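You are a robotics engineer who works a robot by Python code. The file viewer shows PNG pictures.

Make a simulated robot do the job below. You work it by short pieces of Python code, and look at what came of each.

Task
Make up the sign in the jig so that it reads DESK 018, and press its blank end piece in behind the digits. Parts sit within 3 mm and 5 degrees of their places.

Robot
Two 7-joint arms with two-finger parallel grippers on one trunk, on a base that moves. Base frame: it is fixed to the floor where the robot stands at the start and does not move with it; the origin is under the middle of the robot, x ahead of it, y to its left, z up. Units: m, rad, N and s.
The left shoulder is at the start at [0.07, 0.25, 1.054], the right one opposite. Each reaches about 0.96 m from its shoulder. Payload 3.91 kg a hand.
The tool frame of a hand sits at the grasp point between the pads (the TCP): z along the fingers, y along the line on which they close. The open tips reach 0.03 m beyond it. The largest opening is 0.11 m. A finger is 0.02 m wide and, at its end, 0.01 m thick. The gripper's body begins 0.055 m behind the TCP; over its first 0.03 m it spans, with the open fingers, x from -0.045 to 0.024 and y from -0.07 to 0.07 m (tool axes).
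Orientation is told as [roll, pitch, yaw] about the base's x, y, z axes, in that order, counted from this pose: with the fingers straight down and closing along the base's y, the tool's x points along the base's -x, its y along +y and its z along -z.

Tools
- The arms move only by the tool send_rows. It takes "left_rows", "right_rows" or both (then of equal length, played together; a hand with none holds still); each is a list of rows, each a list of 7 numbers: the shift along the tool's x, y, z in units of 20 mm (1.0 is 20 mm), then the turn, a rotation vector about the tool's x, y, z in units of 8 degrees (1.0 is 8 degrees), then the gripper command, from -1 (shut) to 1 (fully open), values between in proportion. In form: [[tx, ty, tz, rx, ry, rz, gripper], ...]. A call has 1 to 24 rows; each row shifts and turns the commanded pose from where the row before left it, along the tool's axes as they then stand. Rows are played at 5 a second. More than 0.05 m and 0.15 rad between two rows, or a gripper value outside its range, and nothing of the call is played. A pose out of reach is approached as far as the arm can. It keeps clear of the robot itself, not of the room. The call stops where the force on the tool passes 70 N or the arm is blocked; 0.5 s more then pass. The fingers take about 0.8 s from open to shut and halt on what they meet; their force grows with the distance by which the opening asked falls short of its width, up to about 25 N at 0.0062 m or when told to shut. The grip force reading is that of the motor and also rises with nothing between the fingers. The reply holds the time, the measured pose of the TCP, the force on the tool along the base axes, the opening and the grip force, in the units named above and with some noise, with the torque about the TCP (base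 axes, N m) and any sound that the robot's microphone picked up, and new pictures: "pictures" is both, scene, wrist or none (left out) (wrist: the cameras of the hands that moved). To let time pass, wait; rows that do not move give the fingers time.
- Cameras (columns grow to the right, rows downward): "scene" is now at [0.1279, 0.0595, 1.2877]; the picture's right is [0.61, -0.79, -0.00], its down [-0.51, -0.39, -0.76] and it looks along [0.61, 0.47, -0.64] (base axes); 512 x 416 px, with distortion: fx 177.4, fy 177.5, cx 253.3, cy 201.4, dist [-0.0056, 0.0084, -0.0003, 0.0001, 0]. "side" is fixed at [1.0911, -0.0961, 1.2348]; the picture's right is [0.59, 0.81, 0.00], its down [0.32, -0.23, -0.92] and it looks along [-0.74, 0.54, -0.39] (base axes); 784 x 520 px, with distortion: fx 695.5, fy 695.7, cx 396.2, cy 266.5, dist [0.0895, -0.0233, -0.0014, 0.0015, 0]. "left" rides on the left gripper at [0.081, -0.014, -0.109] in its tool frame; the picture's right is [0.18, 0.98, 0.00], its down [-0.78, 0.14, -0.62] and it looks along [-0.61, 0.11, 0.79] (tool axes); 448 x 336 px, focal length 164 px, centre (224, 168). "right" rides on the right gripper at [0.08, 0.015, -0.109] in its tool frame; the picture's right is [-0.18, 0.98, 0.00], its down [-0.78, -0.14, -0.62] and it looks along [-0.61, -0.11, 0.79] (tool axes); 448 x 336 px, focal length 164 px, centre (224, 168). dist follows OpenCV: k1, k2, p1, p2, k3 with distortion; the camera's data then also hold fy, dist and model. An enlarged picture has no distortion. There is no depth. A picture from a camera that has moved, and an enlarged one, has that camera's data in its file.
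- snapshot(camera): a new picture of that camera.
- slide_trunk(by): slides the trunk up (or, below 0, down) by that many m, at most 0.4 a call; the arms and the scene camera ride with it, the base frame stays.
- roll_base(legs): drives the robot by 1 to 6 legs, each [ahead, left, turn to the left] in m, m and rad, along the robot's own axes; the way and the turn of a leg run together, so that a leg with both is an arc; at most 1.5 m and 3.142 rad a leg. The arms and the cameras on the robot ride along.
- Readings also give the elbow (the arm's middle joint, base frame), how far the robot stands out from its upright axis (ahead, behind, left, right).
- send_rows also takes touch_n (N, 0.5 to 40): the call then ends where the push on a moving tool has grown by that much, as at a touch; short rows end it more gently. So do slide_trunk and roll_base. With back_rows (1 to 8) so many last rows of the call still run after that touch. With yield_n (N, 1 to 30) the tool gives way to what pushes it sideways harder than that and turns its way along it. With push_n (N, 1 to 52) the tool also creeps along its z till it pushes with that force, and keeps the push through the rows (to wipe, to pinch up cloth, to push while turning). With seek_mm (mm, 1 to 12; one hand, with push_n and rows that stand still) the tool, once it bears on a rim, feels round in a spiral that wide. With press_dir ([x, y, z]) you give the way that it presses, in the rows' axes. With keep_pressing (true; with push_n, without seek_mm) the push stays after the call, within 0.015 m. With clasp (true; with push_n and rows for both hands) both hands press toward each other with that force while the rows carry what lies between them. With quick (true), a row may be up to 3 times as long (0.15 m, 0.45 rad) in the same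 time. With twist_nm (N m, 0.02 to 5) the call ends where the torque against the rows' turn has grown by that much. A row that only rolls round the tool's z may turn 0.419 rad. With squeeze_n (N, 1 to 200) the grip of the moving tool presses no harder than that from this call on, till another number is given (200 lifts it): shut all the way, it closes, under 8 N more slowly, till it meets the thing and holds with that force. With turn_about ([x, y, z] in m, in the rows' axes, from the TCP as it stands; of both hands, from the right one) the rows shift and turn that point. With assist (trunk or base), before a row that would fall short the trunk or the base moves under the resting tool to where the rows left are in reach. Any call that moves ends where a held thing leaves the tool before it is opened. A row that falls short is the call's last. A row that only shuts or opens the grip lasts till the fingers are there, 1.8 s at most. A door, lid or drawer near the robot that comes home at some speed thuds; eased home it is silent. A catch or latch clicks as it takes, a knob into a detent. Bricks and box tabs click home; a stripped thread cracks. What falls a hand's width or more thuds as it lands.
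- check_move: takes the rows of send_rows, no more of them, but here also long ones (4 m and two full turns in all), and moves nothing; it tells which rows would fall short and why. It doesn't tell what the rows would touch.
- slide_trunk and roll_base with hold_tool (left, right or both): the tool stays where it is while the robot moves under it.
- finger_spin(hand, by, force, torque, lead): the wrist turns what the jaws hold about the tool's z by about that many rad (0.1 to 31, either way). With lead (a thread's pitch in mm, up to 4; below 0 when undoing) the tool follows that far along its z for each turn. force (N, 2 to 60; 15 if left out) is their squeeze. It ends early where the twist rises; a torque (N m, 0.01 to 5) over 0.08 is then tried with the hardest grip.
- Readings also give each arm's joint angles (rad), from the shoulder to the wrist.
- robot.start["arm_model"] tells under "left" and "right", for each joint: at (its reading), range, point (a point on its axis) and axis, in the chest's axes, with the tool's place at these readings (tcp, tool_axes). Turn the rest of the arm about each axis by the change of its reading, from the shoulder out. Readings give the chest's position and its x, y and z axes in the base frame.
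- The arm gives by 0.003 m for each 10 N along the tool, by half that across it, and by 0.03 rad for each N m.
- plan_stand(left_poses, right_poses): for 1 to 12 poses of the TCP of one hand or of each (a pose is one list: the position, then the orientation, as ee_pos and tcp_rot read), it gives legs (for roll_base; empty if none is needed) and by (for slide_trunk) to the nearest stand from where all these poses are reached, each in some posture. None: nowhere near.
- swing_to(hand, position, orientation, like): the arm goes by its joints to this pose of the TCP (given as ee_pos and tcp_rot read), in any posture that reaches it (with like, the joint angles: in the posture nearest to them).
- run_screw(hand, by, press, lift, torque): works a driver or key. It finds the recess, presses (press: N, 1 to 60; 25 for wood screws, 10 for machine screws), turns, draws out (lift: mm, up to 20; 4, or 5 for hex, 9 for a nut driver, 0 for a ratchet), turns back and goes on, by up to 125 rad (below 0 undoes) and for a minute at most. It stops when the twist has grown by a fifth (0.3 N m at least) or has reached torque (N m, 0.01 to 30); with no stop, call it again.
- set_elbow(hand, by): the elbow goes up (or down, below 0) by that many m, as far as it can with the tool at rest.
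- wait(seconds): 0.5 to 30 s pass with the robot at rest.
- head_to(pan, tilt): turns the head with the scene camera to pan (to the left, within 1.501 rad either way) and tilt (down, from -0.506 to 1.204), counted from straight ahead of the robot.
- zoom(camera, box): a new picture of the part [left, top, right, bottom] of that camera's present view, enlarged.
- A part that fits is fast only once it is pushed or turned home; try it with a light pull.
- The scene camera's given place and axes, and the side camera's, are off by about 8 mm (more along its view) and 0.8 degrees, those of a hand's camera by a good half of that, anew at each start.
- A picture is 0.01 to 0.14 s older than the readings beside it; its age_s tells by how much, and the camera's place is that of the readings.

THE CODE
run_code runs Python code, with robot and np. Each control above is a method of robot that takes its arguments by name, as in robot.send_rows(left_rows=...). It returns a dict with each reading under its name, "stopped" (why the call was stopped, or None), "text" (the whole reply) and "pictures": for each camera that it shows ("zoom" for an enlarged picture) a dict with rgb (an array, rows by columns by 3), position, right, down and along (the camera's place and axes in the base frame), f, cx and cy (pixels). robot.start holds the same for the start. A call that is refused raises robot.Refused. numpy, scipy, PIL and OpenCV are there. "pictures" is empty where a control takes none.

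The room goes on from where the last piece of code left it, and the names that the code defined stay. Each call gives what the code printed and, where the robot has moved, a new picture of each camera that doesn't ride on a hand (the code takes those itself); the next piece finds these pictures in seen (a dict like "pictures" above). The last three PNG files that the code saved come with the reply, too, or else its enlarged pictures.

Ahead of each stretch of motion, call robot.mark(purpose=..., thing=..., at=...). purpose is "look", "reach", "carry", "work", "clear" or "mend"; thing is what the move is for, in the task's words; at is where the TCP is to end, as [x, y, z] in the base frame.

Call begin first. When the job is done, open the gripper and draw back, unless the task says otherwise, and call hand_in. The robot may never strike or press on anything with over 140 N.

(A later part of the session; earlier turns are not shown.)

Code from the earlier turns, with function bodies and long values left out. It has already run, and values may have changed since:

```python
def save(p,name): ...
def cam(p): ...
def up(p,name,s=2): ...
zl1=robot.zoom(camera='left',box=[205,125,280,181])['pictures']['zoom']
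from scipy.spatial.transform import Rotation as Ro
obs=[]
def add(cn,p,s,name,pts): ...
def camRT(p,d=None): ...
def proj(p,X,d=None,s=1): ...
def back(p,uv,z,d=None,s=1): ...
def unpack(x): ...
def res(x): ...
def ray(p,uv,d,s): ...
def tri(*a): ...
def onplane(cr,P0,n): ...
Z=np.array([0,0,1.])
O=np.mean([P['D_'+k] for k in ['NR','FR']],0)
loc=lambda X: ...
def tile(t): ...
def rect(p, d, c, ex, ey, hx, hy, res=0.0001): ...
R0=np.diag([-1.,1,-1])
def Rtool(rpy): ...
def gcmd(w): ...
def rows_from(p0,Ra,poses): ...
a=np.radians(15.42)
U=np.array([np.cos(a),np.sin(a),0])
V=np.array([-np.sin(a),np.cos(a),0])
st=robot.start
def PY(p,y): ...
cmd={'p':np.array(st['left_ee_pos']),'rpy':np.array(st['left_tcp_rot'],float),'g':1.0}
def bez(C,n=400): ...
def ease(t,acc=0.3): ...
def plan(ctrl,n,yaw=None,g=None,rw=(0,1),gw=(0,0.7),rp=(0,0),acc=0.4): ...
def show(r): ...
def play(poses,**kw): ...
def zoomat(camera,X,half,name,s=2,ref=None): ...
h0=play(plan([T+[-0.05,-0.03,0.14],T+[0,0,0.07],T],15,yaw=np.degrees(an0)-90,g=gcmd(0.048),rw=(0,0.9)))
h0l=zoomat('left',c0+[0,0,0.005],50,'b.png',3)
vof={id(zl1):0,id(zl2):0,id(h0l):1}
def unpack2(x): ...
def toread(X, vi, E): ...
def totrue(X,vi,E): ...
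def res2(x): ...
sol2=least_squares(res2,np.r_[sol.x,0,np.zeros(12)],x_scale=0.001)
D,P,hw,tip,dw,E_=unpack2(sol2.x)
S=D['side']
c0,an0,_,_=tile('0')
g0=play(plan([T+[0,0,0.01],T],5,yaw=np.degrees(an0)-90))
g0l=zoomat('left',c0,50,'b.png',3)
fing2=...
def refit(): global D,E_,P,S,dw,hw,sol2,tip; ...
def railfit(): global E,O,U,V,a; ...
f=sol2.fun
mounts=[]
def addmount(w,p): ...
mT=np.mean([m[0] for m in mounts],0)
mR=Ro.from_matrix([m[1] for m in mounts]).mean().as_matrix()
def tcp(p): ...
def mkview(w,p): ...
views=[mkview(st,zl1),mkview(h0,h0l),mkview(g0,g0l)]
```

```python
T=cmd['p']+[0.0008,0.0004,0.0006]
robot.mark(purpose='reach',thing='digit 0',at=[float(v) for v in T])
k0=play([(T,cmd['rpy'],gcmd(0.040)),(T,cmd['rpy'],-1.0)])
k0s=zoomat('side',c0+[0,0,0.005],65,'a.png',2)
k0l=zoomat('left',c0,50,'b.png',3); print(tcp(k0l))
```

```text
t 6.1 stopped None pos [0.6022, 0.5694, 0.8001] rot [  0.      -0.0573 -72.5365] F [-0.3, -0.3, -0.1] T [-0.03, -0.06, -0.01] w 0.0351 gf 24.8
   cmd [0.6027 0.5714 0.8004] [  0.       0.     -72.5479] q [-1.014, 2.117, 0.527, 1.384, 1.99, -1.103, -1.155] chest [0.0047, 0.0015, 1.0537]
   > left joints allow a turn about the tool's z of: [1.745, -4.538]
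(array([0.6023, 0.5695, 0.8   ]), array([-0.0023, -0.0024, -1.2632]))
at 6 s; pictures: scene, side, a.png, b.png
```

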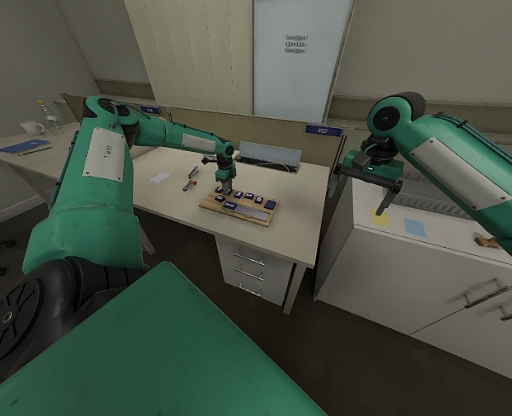

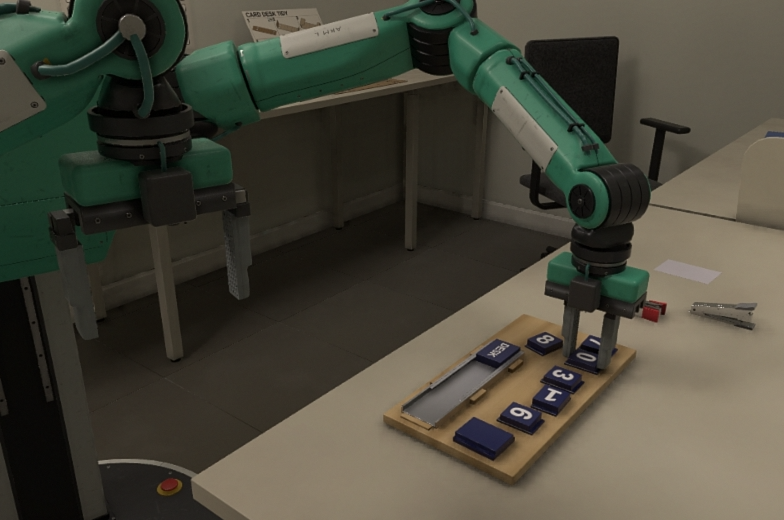

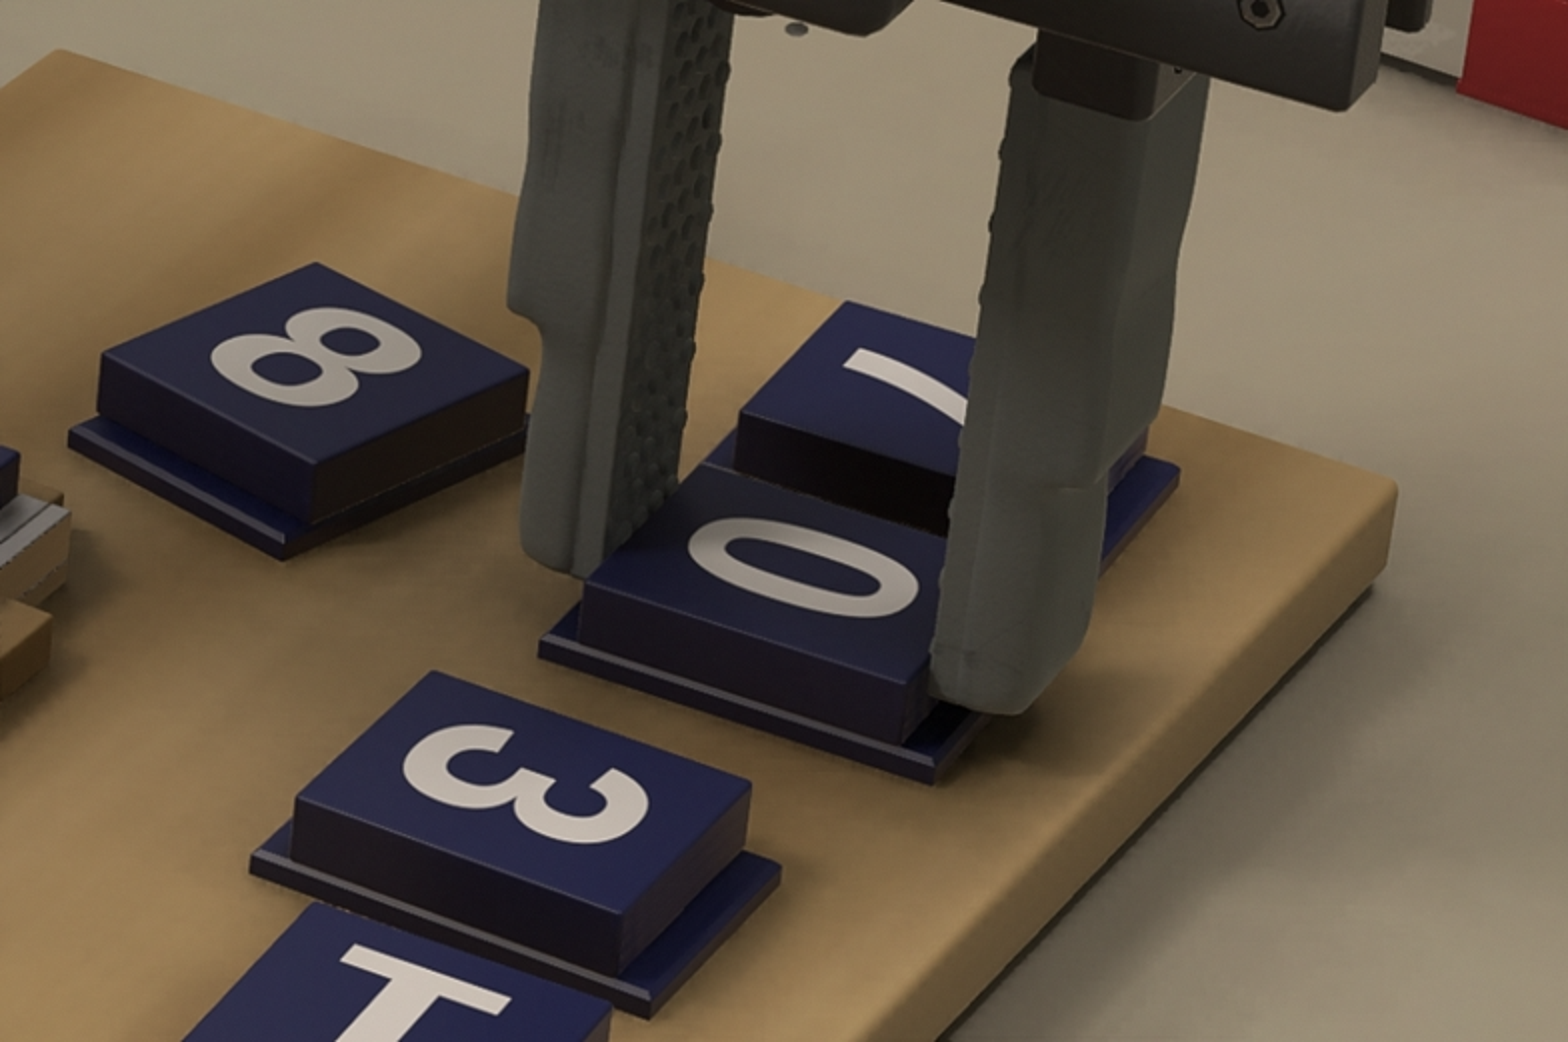

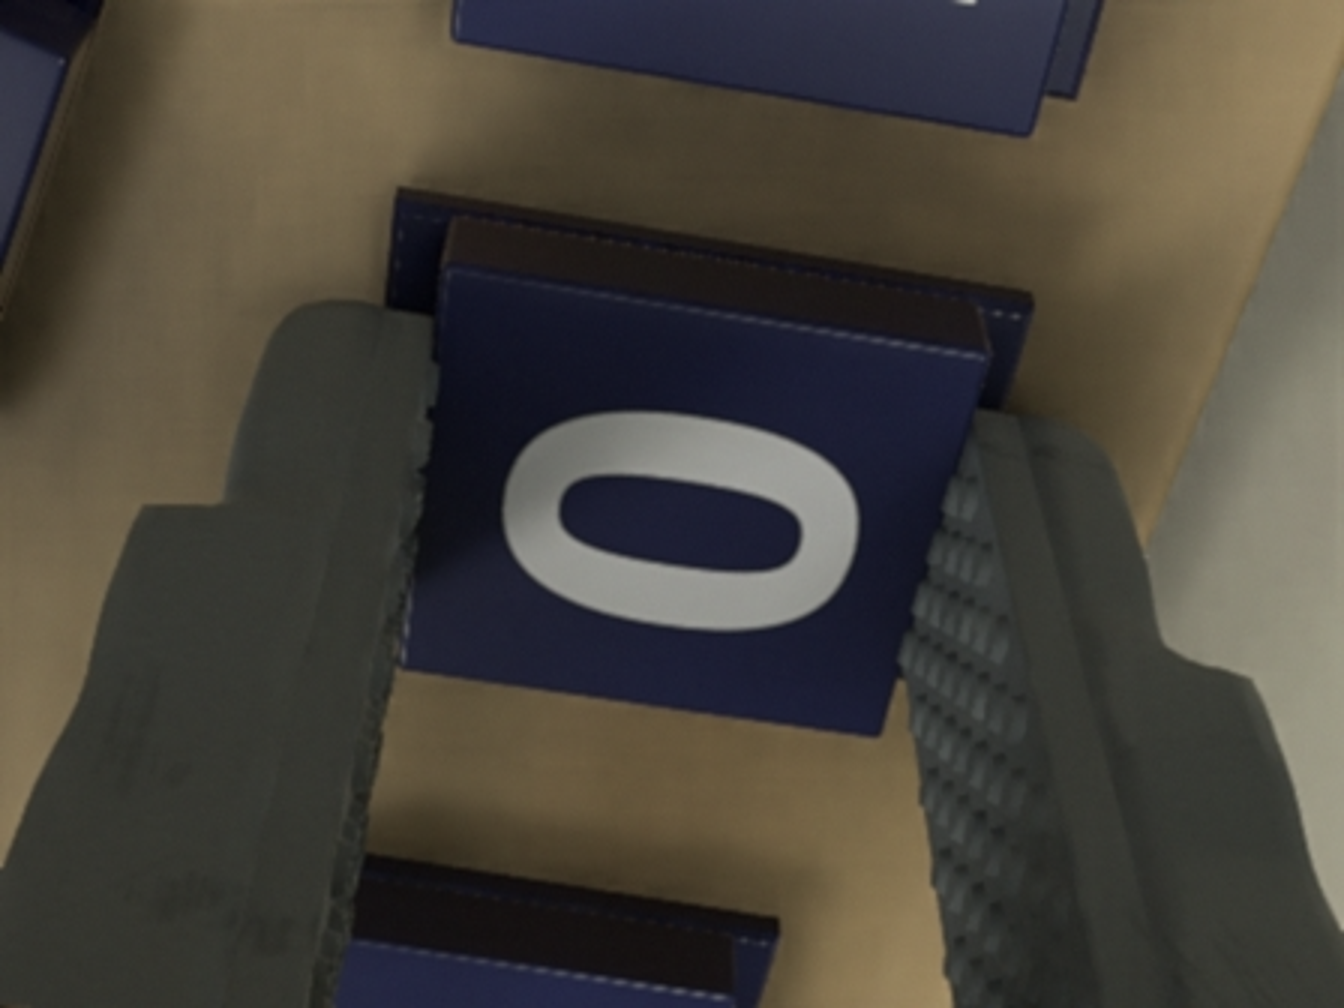

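```python
off=np.array([0.0011,0.0016,0]); YP=np.degrees(a)-90
def RL(u,v,z): return O+U*u/1000+V*v/1000+Z*z
T=RL(0,-118,0.8125)+off
robot.mark(purpose='carry',thing='digit 0',at=[float(v) for v in RL(0,-118,0.8035)])
m0=play(plan([cmd['p']+[0,0,0.05],cmd['p']+[0,0,0.06],T+[0,0,0.04],T+[0,0,0.03],T],14,yaw=YP))
m0s=zoomat('side',RL(0,-115,0.778),65,'a.png',2)
m0l=zoomat('left',RL(0,-112,0.778),50,'b.png',3); print(tcp(m0l),loc(tcp(m0l)[0]))
```

```text
t 9.2 stopped None pos [0.564, 0.3482, 0.8143] rot [ -0.1146   0.1146 -74.5418] F [-0.2, -1.1, -1.9] T [0.01, 0.01, 0.04] w 0.0351 gf 25.2
   cmd [0.5663 0.3498 0.8125] [  0.      0.    -74.678] q [-0.944, 2.332, 0.555, 1.827, 1.899, -0.986, -0.599] chest [0.0048, 0.001, 1.0537]
   > left joints allow a turn about the tool's z of: [2.443, -3.665]
(array([0.565 , 0.3489, 0.813 ]), array([-0.0005,  0.0026, -1.2997])) [  -0.0092 -117.2279  813.0474]
at 9 s; pictures: scene, side, a.png, b.png
```

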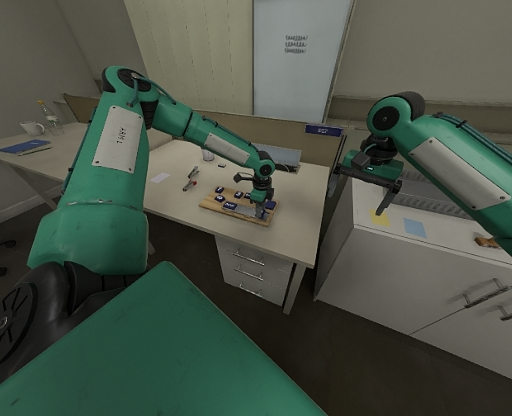

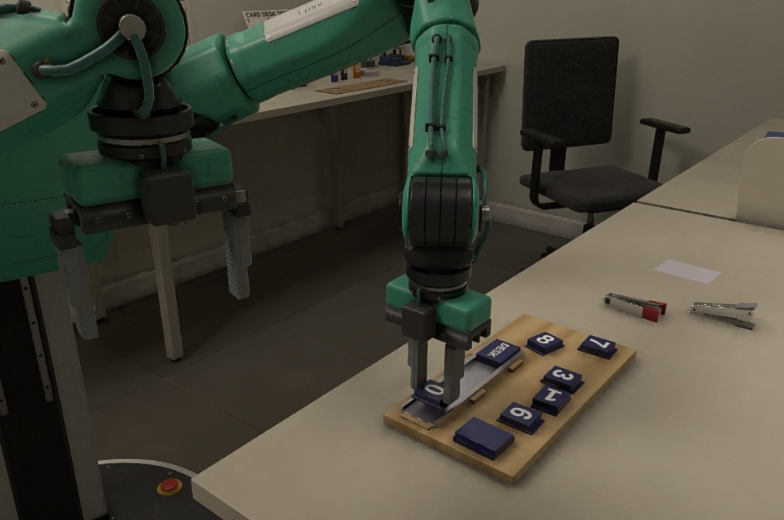

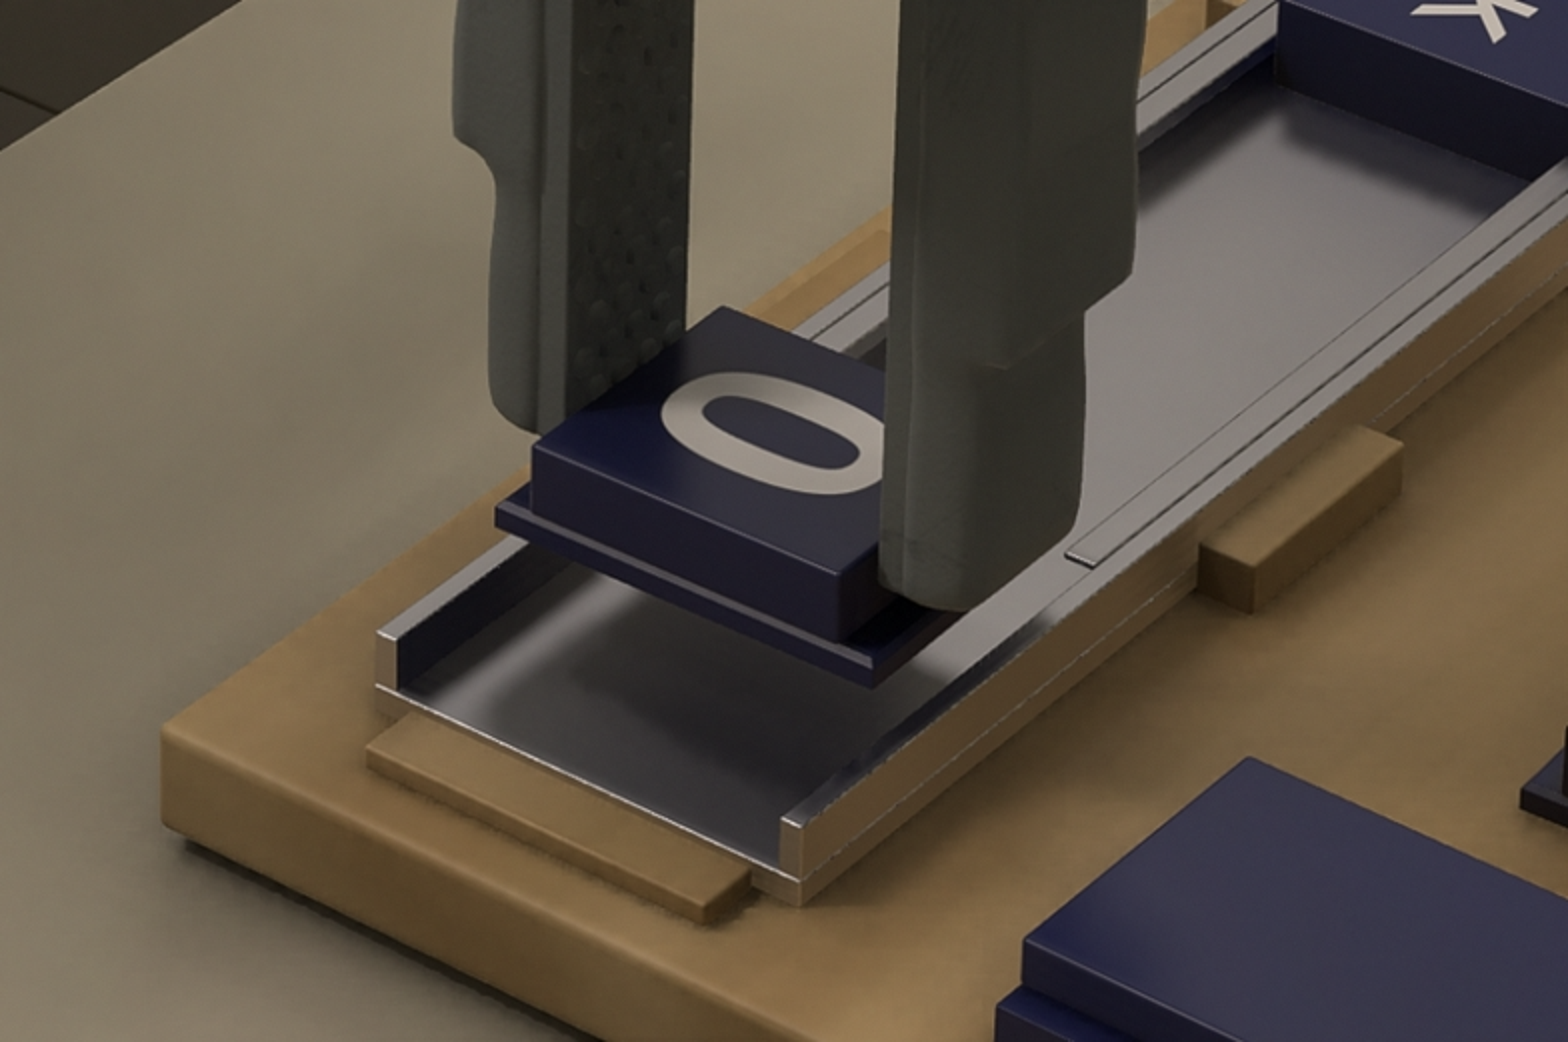

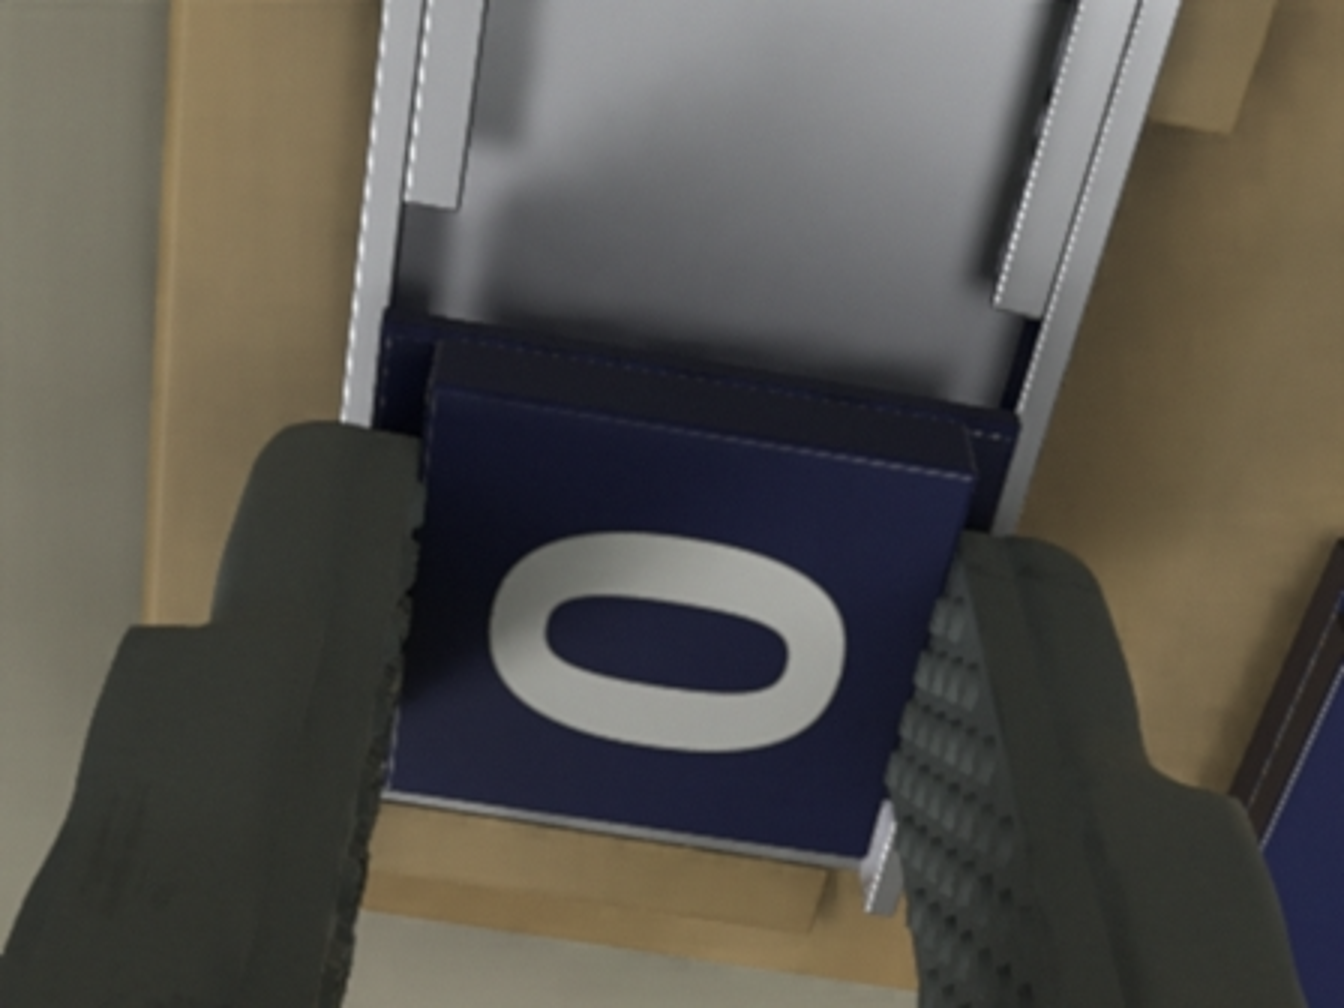

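```python
ZW=0.7733
def measure(pl,lips,tl,ps,ts):
    L=np.array([back(pl,uv,ZW,D['left'],3) for uv in lips]); print('lips',[loc(x)[:2] for x in L])
    sh=RL(0,-95.8,ZW)-L.mean(0); print('shift',sh@U,sh@V)
    zs=[]
    for k in range(4):
        if ts[k] is None or tl[k] is None: continue
        c,r=ray(pl,tl[k],D['left'],3); X,e=tri((c+sh,r),ray(ps,ts[k],S,2)); print(k,loc(X),1000*e[0]); zs.append(X[2])
    Q=np.array([loc(back(pl,uv,np.mean(zs),D['left'],3)+sh) for uv in tl]); print(Q,Q.mean(0))
    ex=Q[2]+Q[3]-Q[0]-Q[1]; ey=Q[0]+Q[3]-Q[1]-Q[2]; print('yaw',np.degrees(np.arctan2(ex[1],ex[0])),np.degrees(np.arctan2(-ey[0],ey[1])))
measure(m0l,[(405,201),(457,209),(993,305),(1044,317)],[(429,387),(388,791),(866,857),(976,477)],m0s,[(722,305),(533,446),(837,575),None])
for uv in [(382,0),(340,420),(1182,0),(1014,535),(894,914),(866,910)]: print(loc(back(m0l,uv,ZW,D['left'],3)))
```

```text
lips [array([-21.8553, -95.5696]), array([-18.3653, -95.4671]), array([ 18.8058, -95.3107]), array([ 22.5092, -95.493 ])]
shift -0.0002735889653020819 -0.00033991838579520495
0 [ -18.5649 -101.5326  789.2989] 0.04414484873126038
1 [ -17.9453 -132.7471  788.9897] 0.2304041607290564
2 [  17.1378 -132.1264  788.9525] 0.20019576325204558
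[[ -18.5323 -101.607   789.0804]
 [ -17.7425 -132.5451  789.0804]
 [  17.2736 -131.925   789.0804]
 [  17.0352 -101.2562  789.0804]] [  -0.4915 -116.8333  789.0804]
yaw 0.7880164814263747 0.9561625295092376
[-24.739  -83.1207 773.3   ]
[ -24.6319 -112.0011  773.3   ]
[ 25.1022 -73.8438 773.3   ]
[  25.142 -111.956  773.3  ]
[  25.098 -147.568  773.3  ]
[  22.6978 -147.5897  773.3   ]
at 9 s; pictures: none, as the robot has not moved
```

```python
T=cmd['p']+U*0.00045-Z*0.0105
robot.mark(purpose='carry',thing='digit 0',at=[float(v) for v in T])
d0=play(plan([T+Z*0.0095,T],5,yaw=YP-0.75,rw=(0,0.35)),touch_n=5)
d0s=zoomat('side',RL(0,-115,0.778),65,'a.png',2)
d0l=zoomat('left',RL(0,-112,0.778),50,'b.png',3); print(tcp(d0l),loc(tcp(d0l)[0]))
```

```text
t 11.1 stopped None pos [0.5656, 0.3474, 0.804] rot [ -0.1719   0.0573 -75.344 ] F [0.0, -0.5, 3.2] T [0.0, 0.03, -0.02] w 0.0351 gf 24.9
   cmd [0.5667 0.3499 0.802 ] [  0.      0.    -75.428] q [-0.969, 2.335, 0.555, 1.82, 1.89, -0.969, -0.611] chest [0.0048, 0.0011, 1.0524]
   > left joints allow a turn about the tool's z of: [2.443, -3.665]
(array([0.5675, 0.3495, 0.8035]), array([-0.0038, -0.0007, -1.3127])) [   2.5452 -117.309   803.4581]
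at 11 s; pictures: scene, side, a.png, b.png
```

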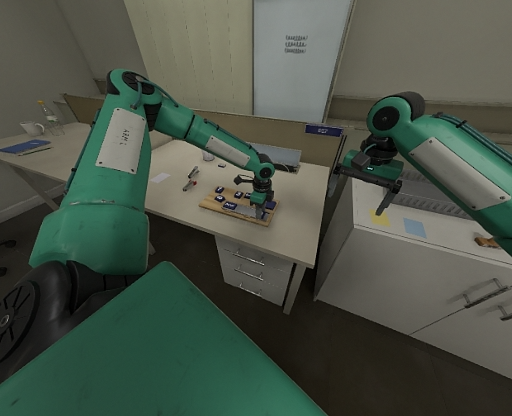

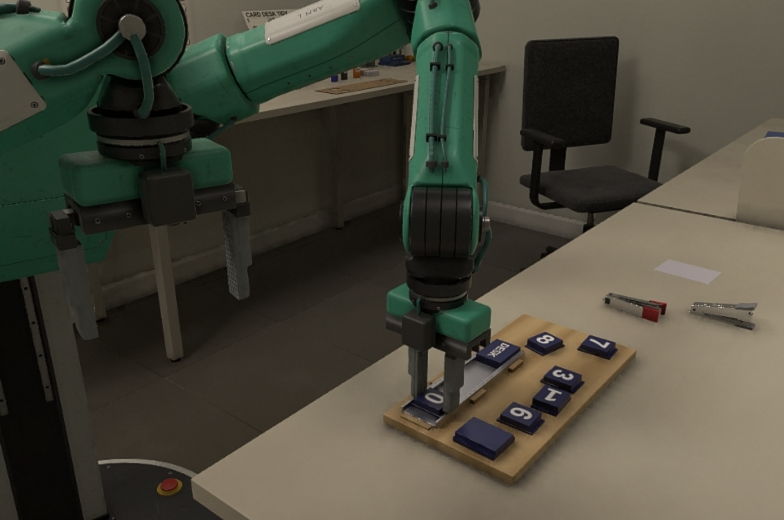

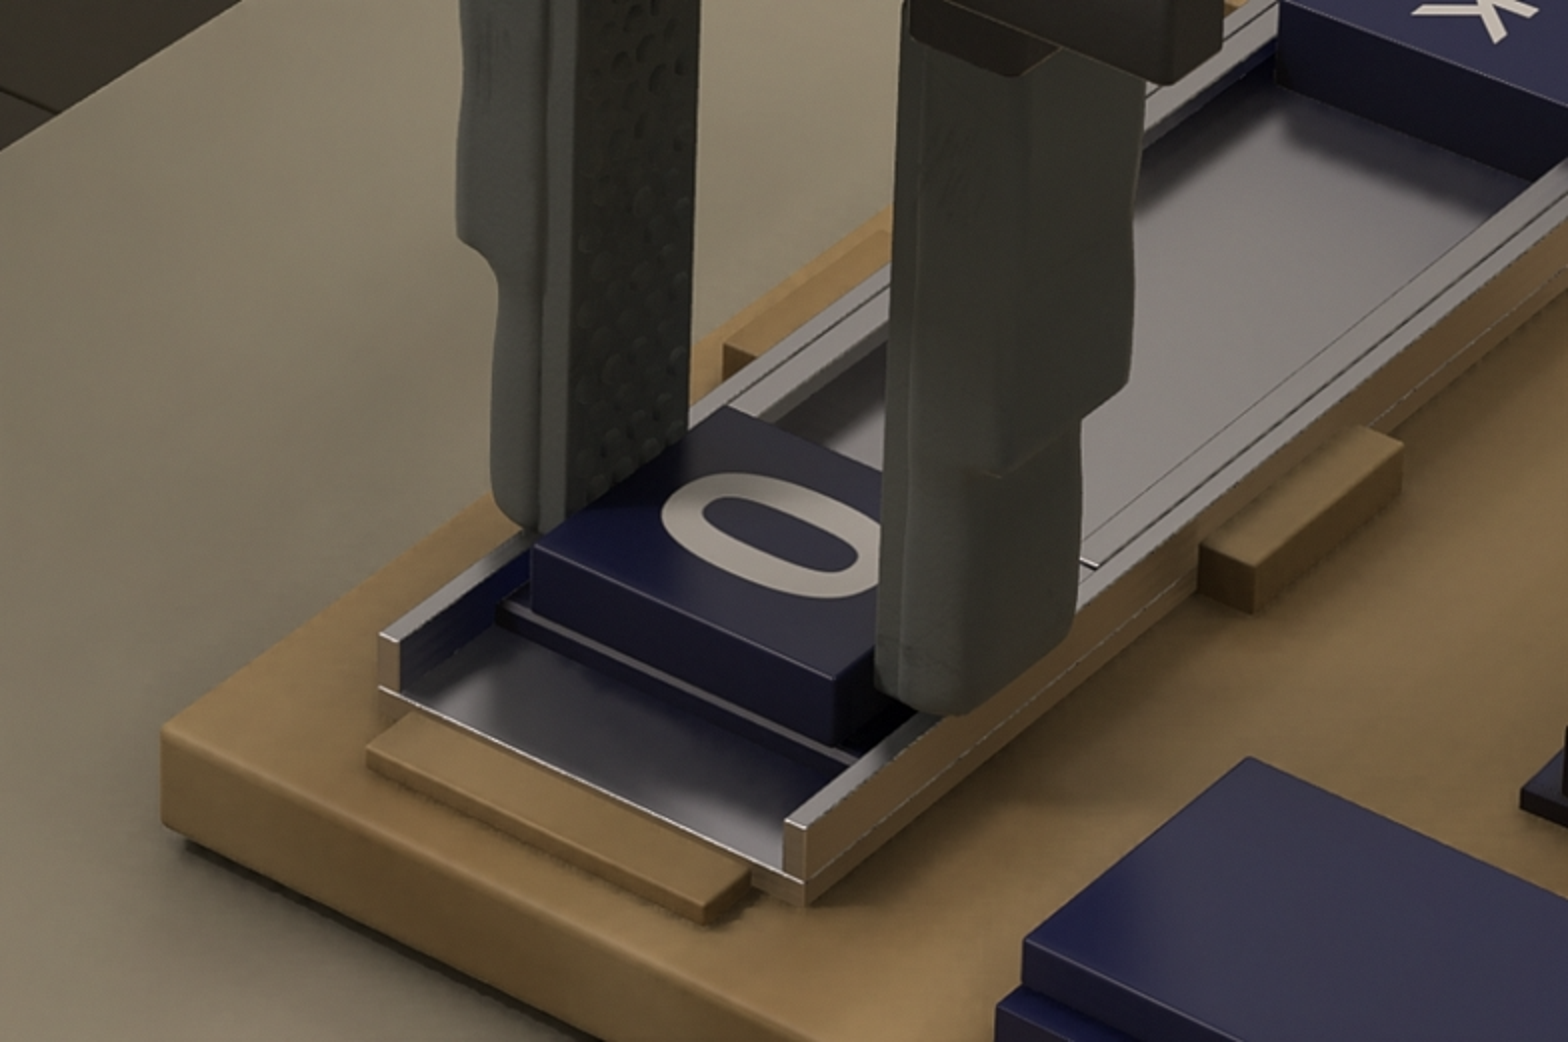

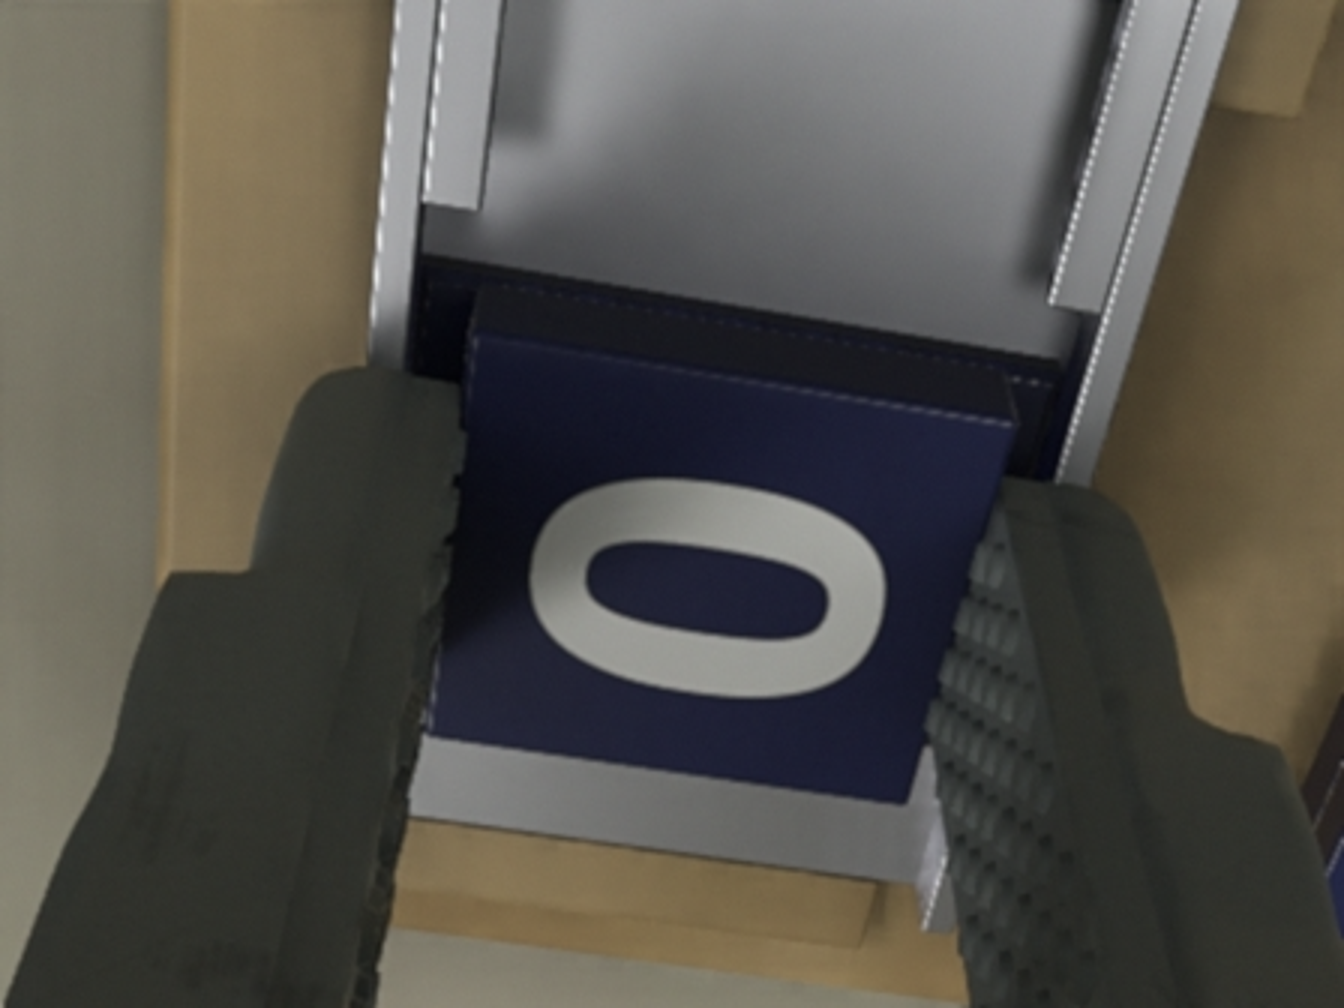

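```python
measure(d0l,[(423,201),(478,209),(1048,304),(1103,313)],[(470,334),(428,737),(907,804),(1016,423)],d0s,[(726,405),(533,545),(835,680),None])
for uv in [(726,405),(533,545),(835,680)]: print(loc(back(d0s,uv,0.7784,S,2)))
```

```text
lips [array([-19.6692, -95.6451]), array([-16.1688, -95.562 ]), array([ 21.2522, -95.4793]), array([ 24.9663, -95.46  ])]
shift -0.0025951185991906637 -0.00026341284967130974
0 [ -17.9217 -101.8663  778.3348] 0.2918220842039442
1 [ -17.779  -133.2235  778.286 ] 0.09984924474714951
2 [  17.6654 -133.152   778.1551] 0.08390150882519587
[[ -18.1812 -102.0578  778.2586]
 [ -17.8675 -133.3026  778.2586]
 [  17.5711 -133.1288  778.2586]
 [  17.6208 -102.0588  778.2586]] [  -0.2142 -117.637   778.2586]
yaw 0.1389747730296663 0.24276561653264034
[ -17.5491 -101.9075  778.4   ]
[ -17.5631 -133.3576  778.4   ]
[  17.9475 -133.4194  778.4   ]
at 11 s; pictures: none, as the robot has not moved
```

```python
A=cmd['p']+Z*0.0009+V*0.001; T=A+V*0.1014
robot.mark(purpose='work',thing='digit 0',at=[float(v) for v in T])
s0=play(plan([A,A,A,A,A,T],22,acc=0.12),touch_n=6)
s0s=zoomat('side',RL(0,-25,0.778),65,'a.png',2)
s0l=zoomat('left',RL(0,-12,0.778),50,'b.png',3); print(tcp(s0l),loc(tcp(s0l)[0]),loc(cmd['p']))
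```

```text
t 15.9 stopped None pos [0.5381, 0.4456, 0.8038] rot [ -0.1719   0.0573 -75.2294] F [0.9, 0.4, 0.5] T [0.01, 0.03, 0.04] w 0.0351 gf 25.0
   cmd [0.5397 0.4487 0.8029] [  0.      0.    -75.428] q [-0.86, 2.119, 0.45, 1.813, 1.833, -1.035, -0.796] chest [0.0046, 0.0014, 1.0523]
   > left joints allow a turn about the tool's z of: [2.094, -4.014]
(array([0.5388, 0.4464, 0.8029]), array([-0.0026, -0.002 , -1.3123])) [  0.4739 -16.2608 802.8834] [  1.9337 -14.3475 802.9   ]
at 16 s; pictures: scene, side, a.png, b.png
```

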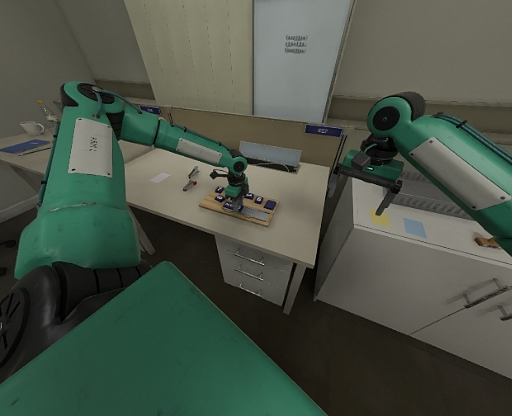

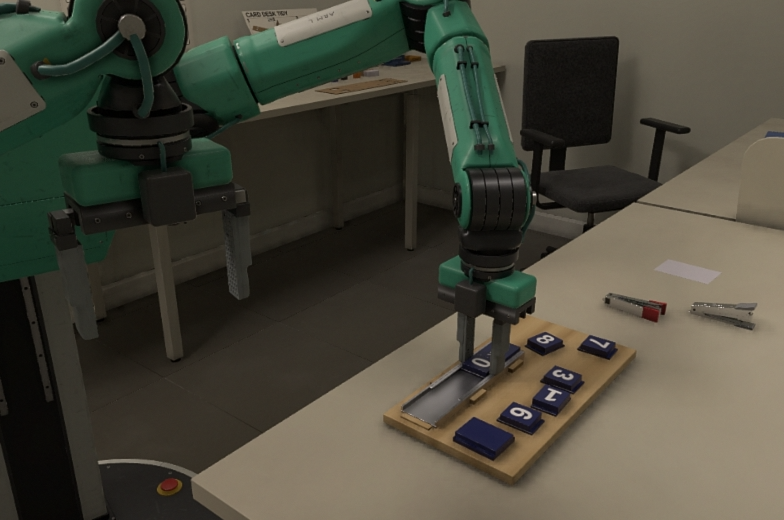

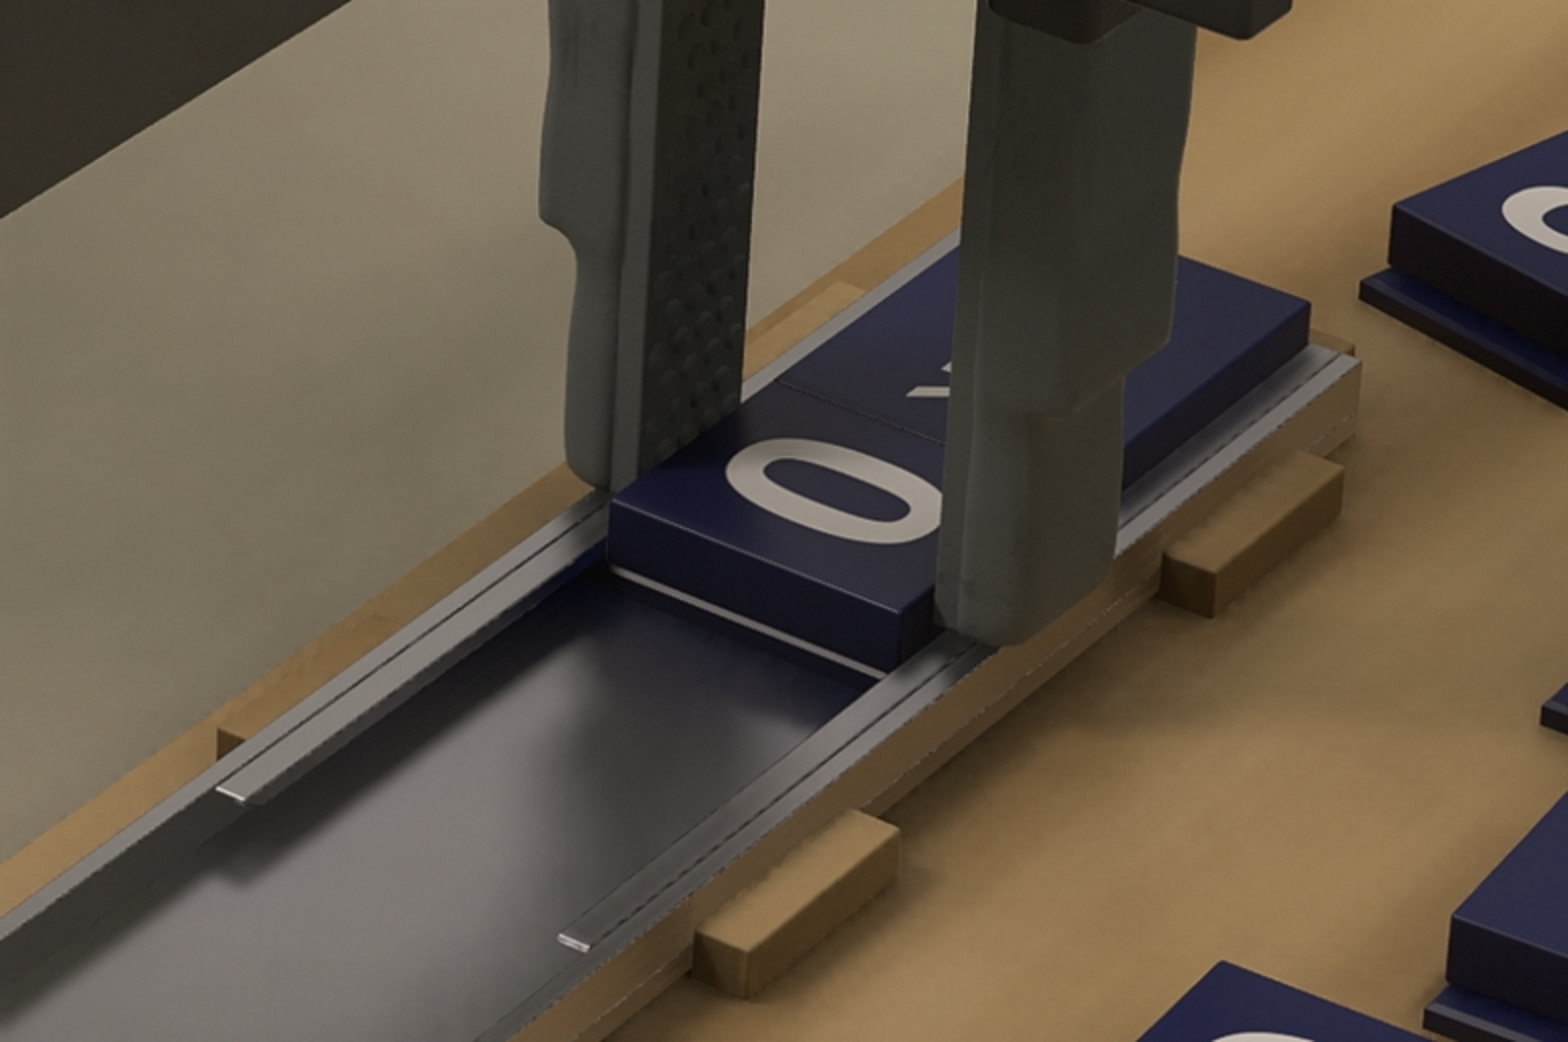

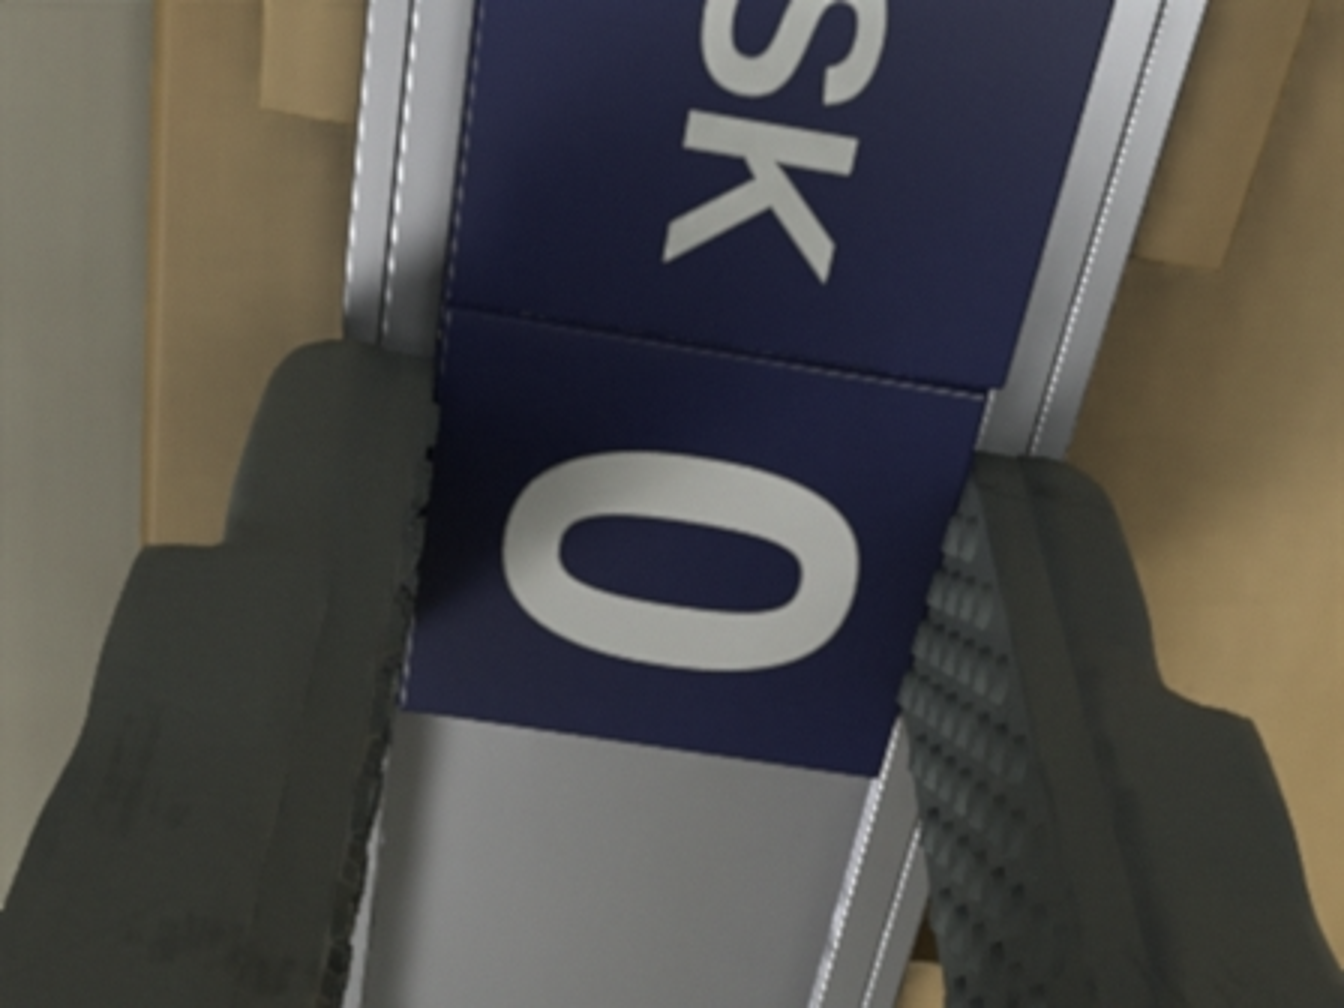

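```python
cmd_rail0=dict(p=cmd['p'].copy(),rpy=cmd['rpy'].copy())
c1,an1,ex1,ey1=tile('1'); off=np.array([0.0011,0.0018,0])
gw=gcmd(0.043)
robot.mark(purpose='clear',thing='digit 0',at=[float(v) for v in cmd['p']])
play([(cmd['p'],cmd['rpy'],gw)])
T=np.array([c1[0],c1[1],0.812])+off-ey1*0.0005
robot.mark(purpose='reach',thing='digit 1',at=[float(c1[0]),float(c1[1]),0.800])
h1=play(plan([cmd['p']+[0,0,0.04],cmd['p']+[0,0,0.045],T+[0,0,0.03],T+[0,0,0.025],T],16,yaw=np.degrees(an1)-180,rw=(0.12,0.97)))
h1s=zoomat('side',c1+[0,0,0.005],65,'a.png',2)
h1l=zoomat('left',c1+[0,0,0.002],56,'b.png',3); print(tcp(h1l),c1)
```

```text
t 16.5 stopped None pos [0.5382, 0.4459, 0.8034] rot [ -0.2865   0.0573 -75.2294] F [-0.1, 0.1, 0.2] T [0.0, 0.01, -0.01] w 0.043 gf 0.1
   cmd [0.5397 0.4487 0.8029] [  0.      0.    -75.428] q [-0.862, 2.119, 0.45, 1.812, 1.834, -1.035, -0.798] chest [0.0047, 0.0015, 1.0523]
   > left joints allow a turn about the tool's z of: [2.094, -4.014]
t 20.2 stopped None pos [0.6364, 0.4649, 0.8128] rot [  -0.0573   -0.3438 -161.5741] F [0.5, -0.4, 0.0] T [-0.01, 0.03, 0.02] w 0.043 gf 0.1
   cmd [0.6374 0.4685 0.812 ] [   0.        0.     -161.2634] q [-1.054, 2.279, 0.592, 1.445, 2.018, -1.086, -2.515] chest [0.0051, 0.0013, 1.0522]
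   > left joints allow a turn about the tool's z of: [0.524, -5.76]
(array([0.6382, 0.4657, 0.8117]), array([-0.0002, -0.0042, -2.8199])) [0.6362 0.4672 0.7751]
at 20 s; pictures: scene, side, a.png, b.png
```

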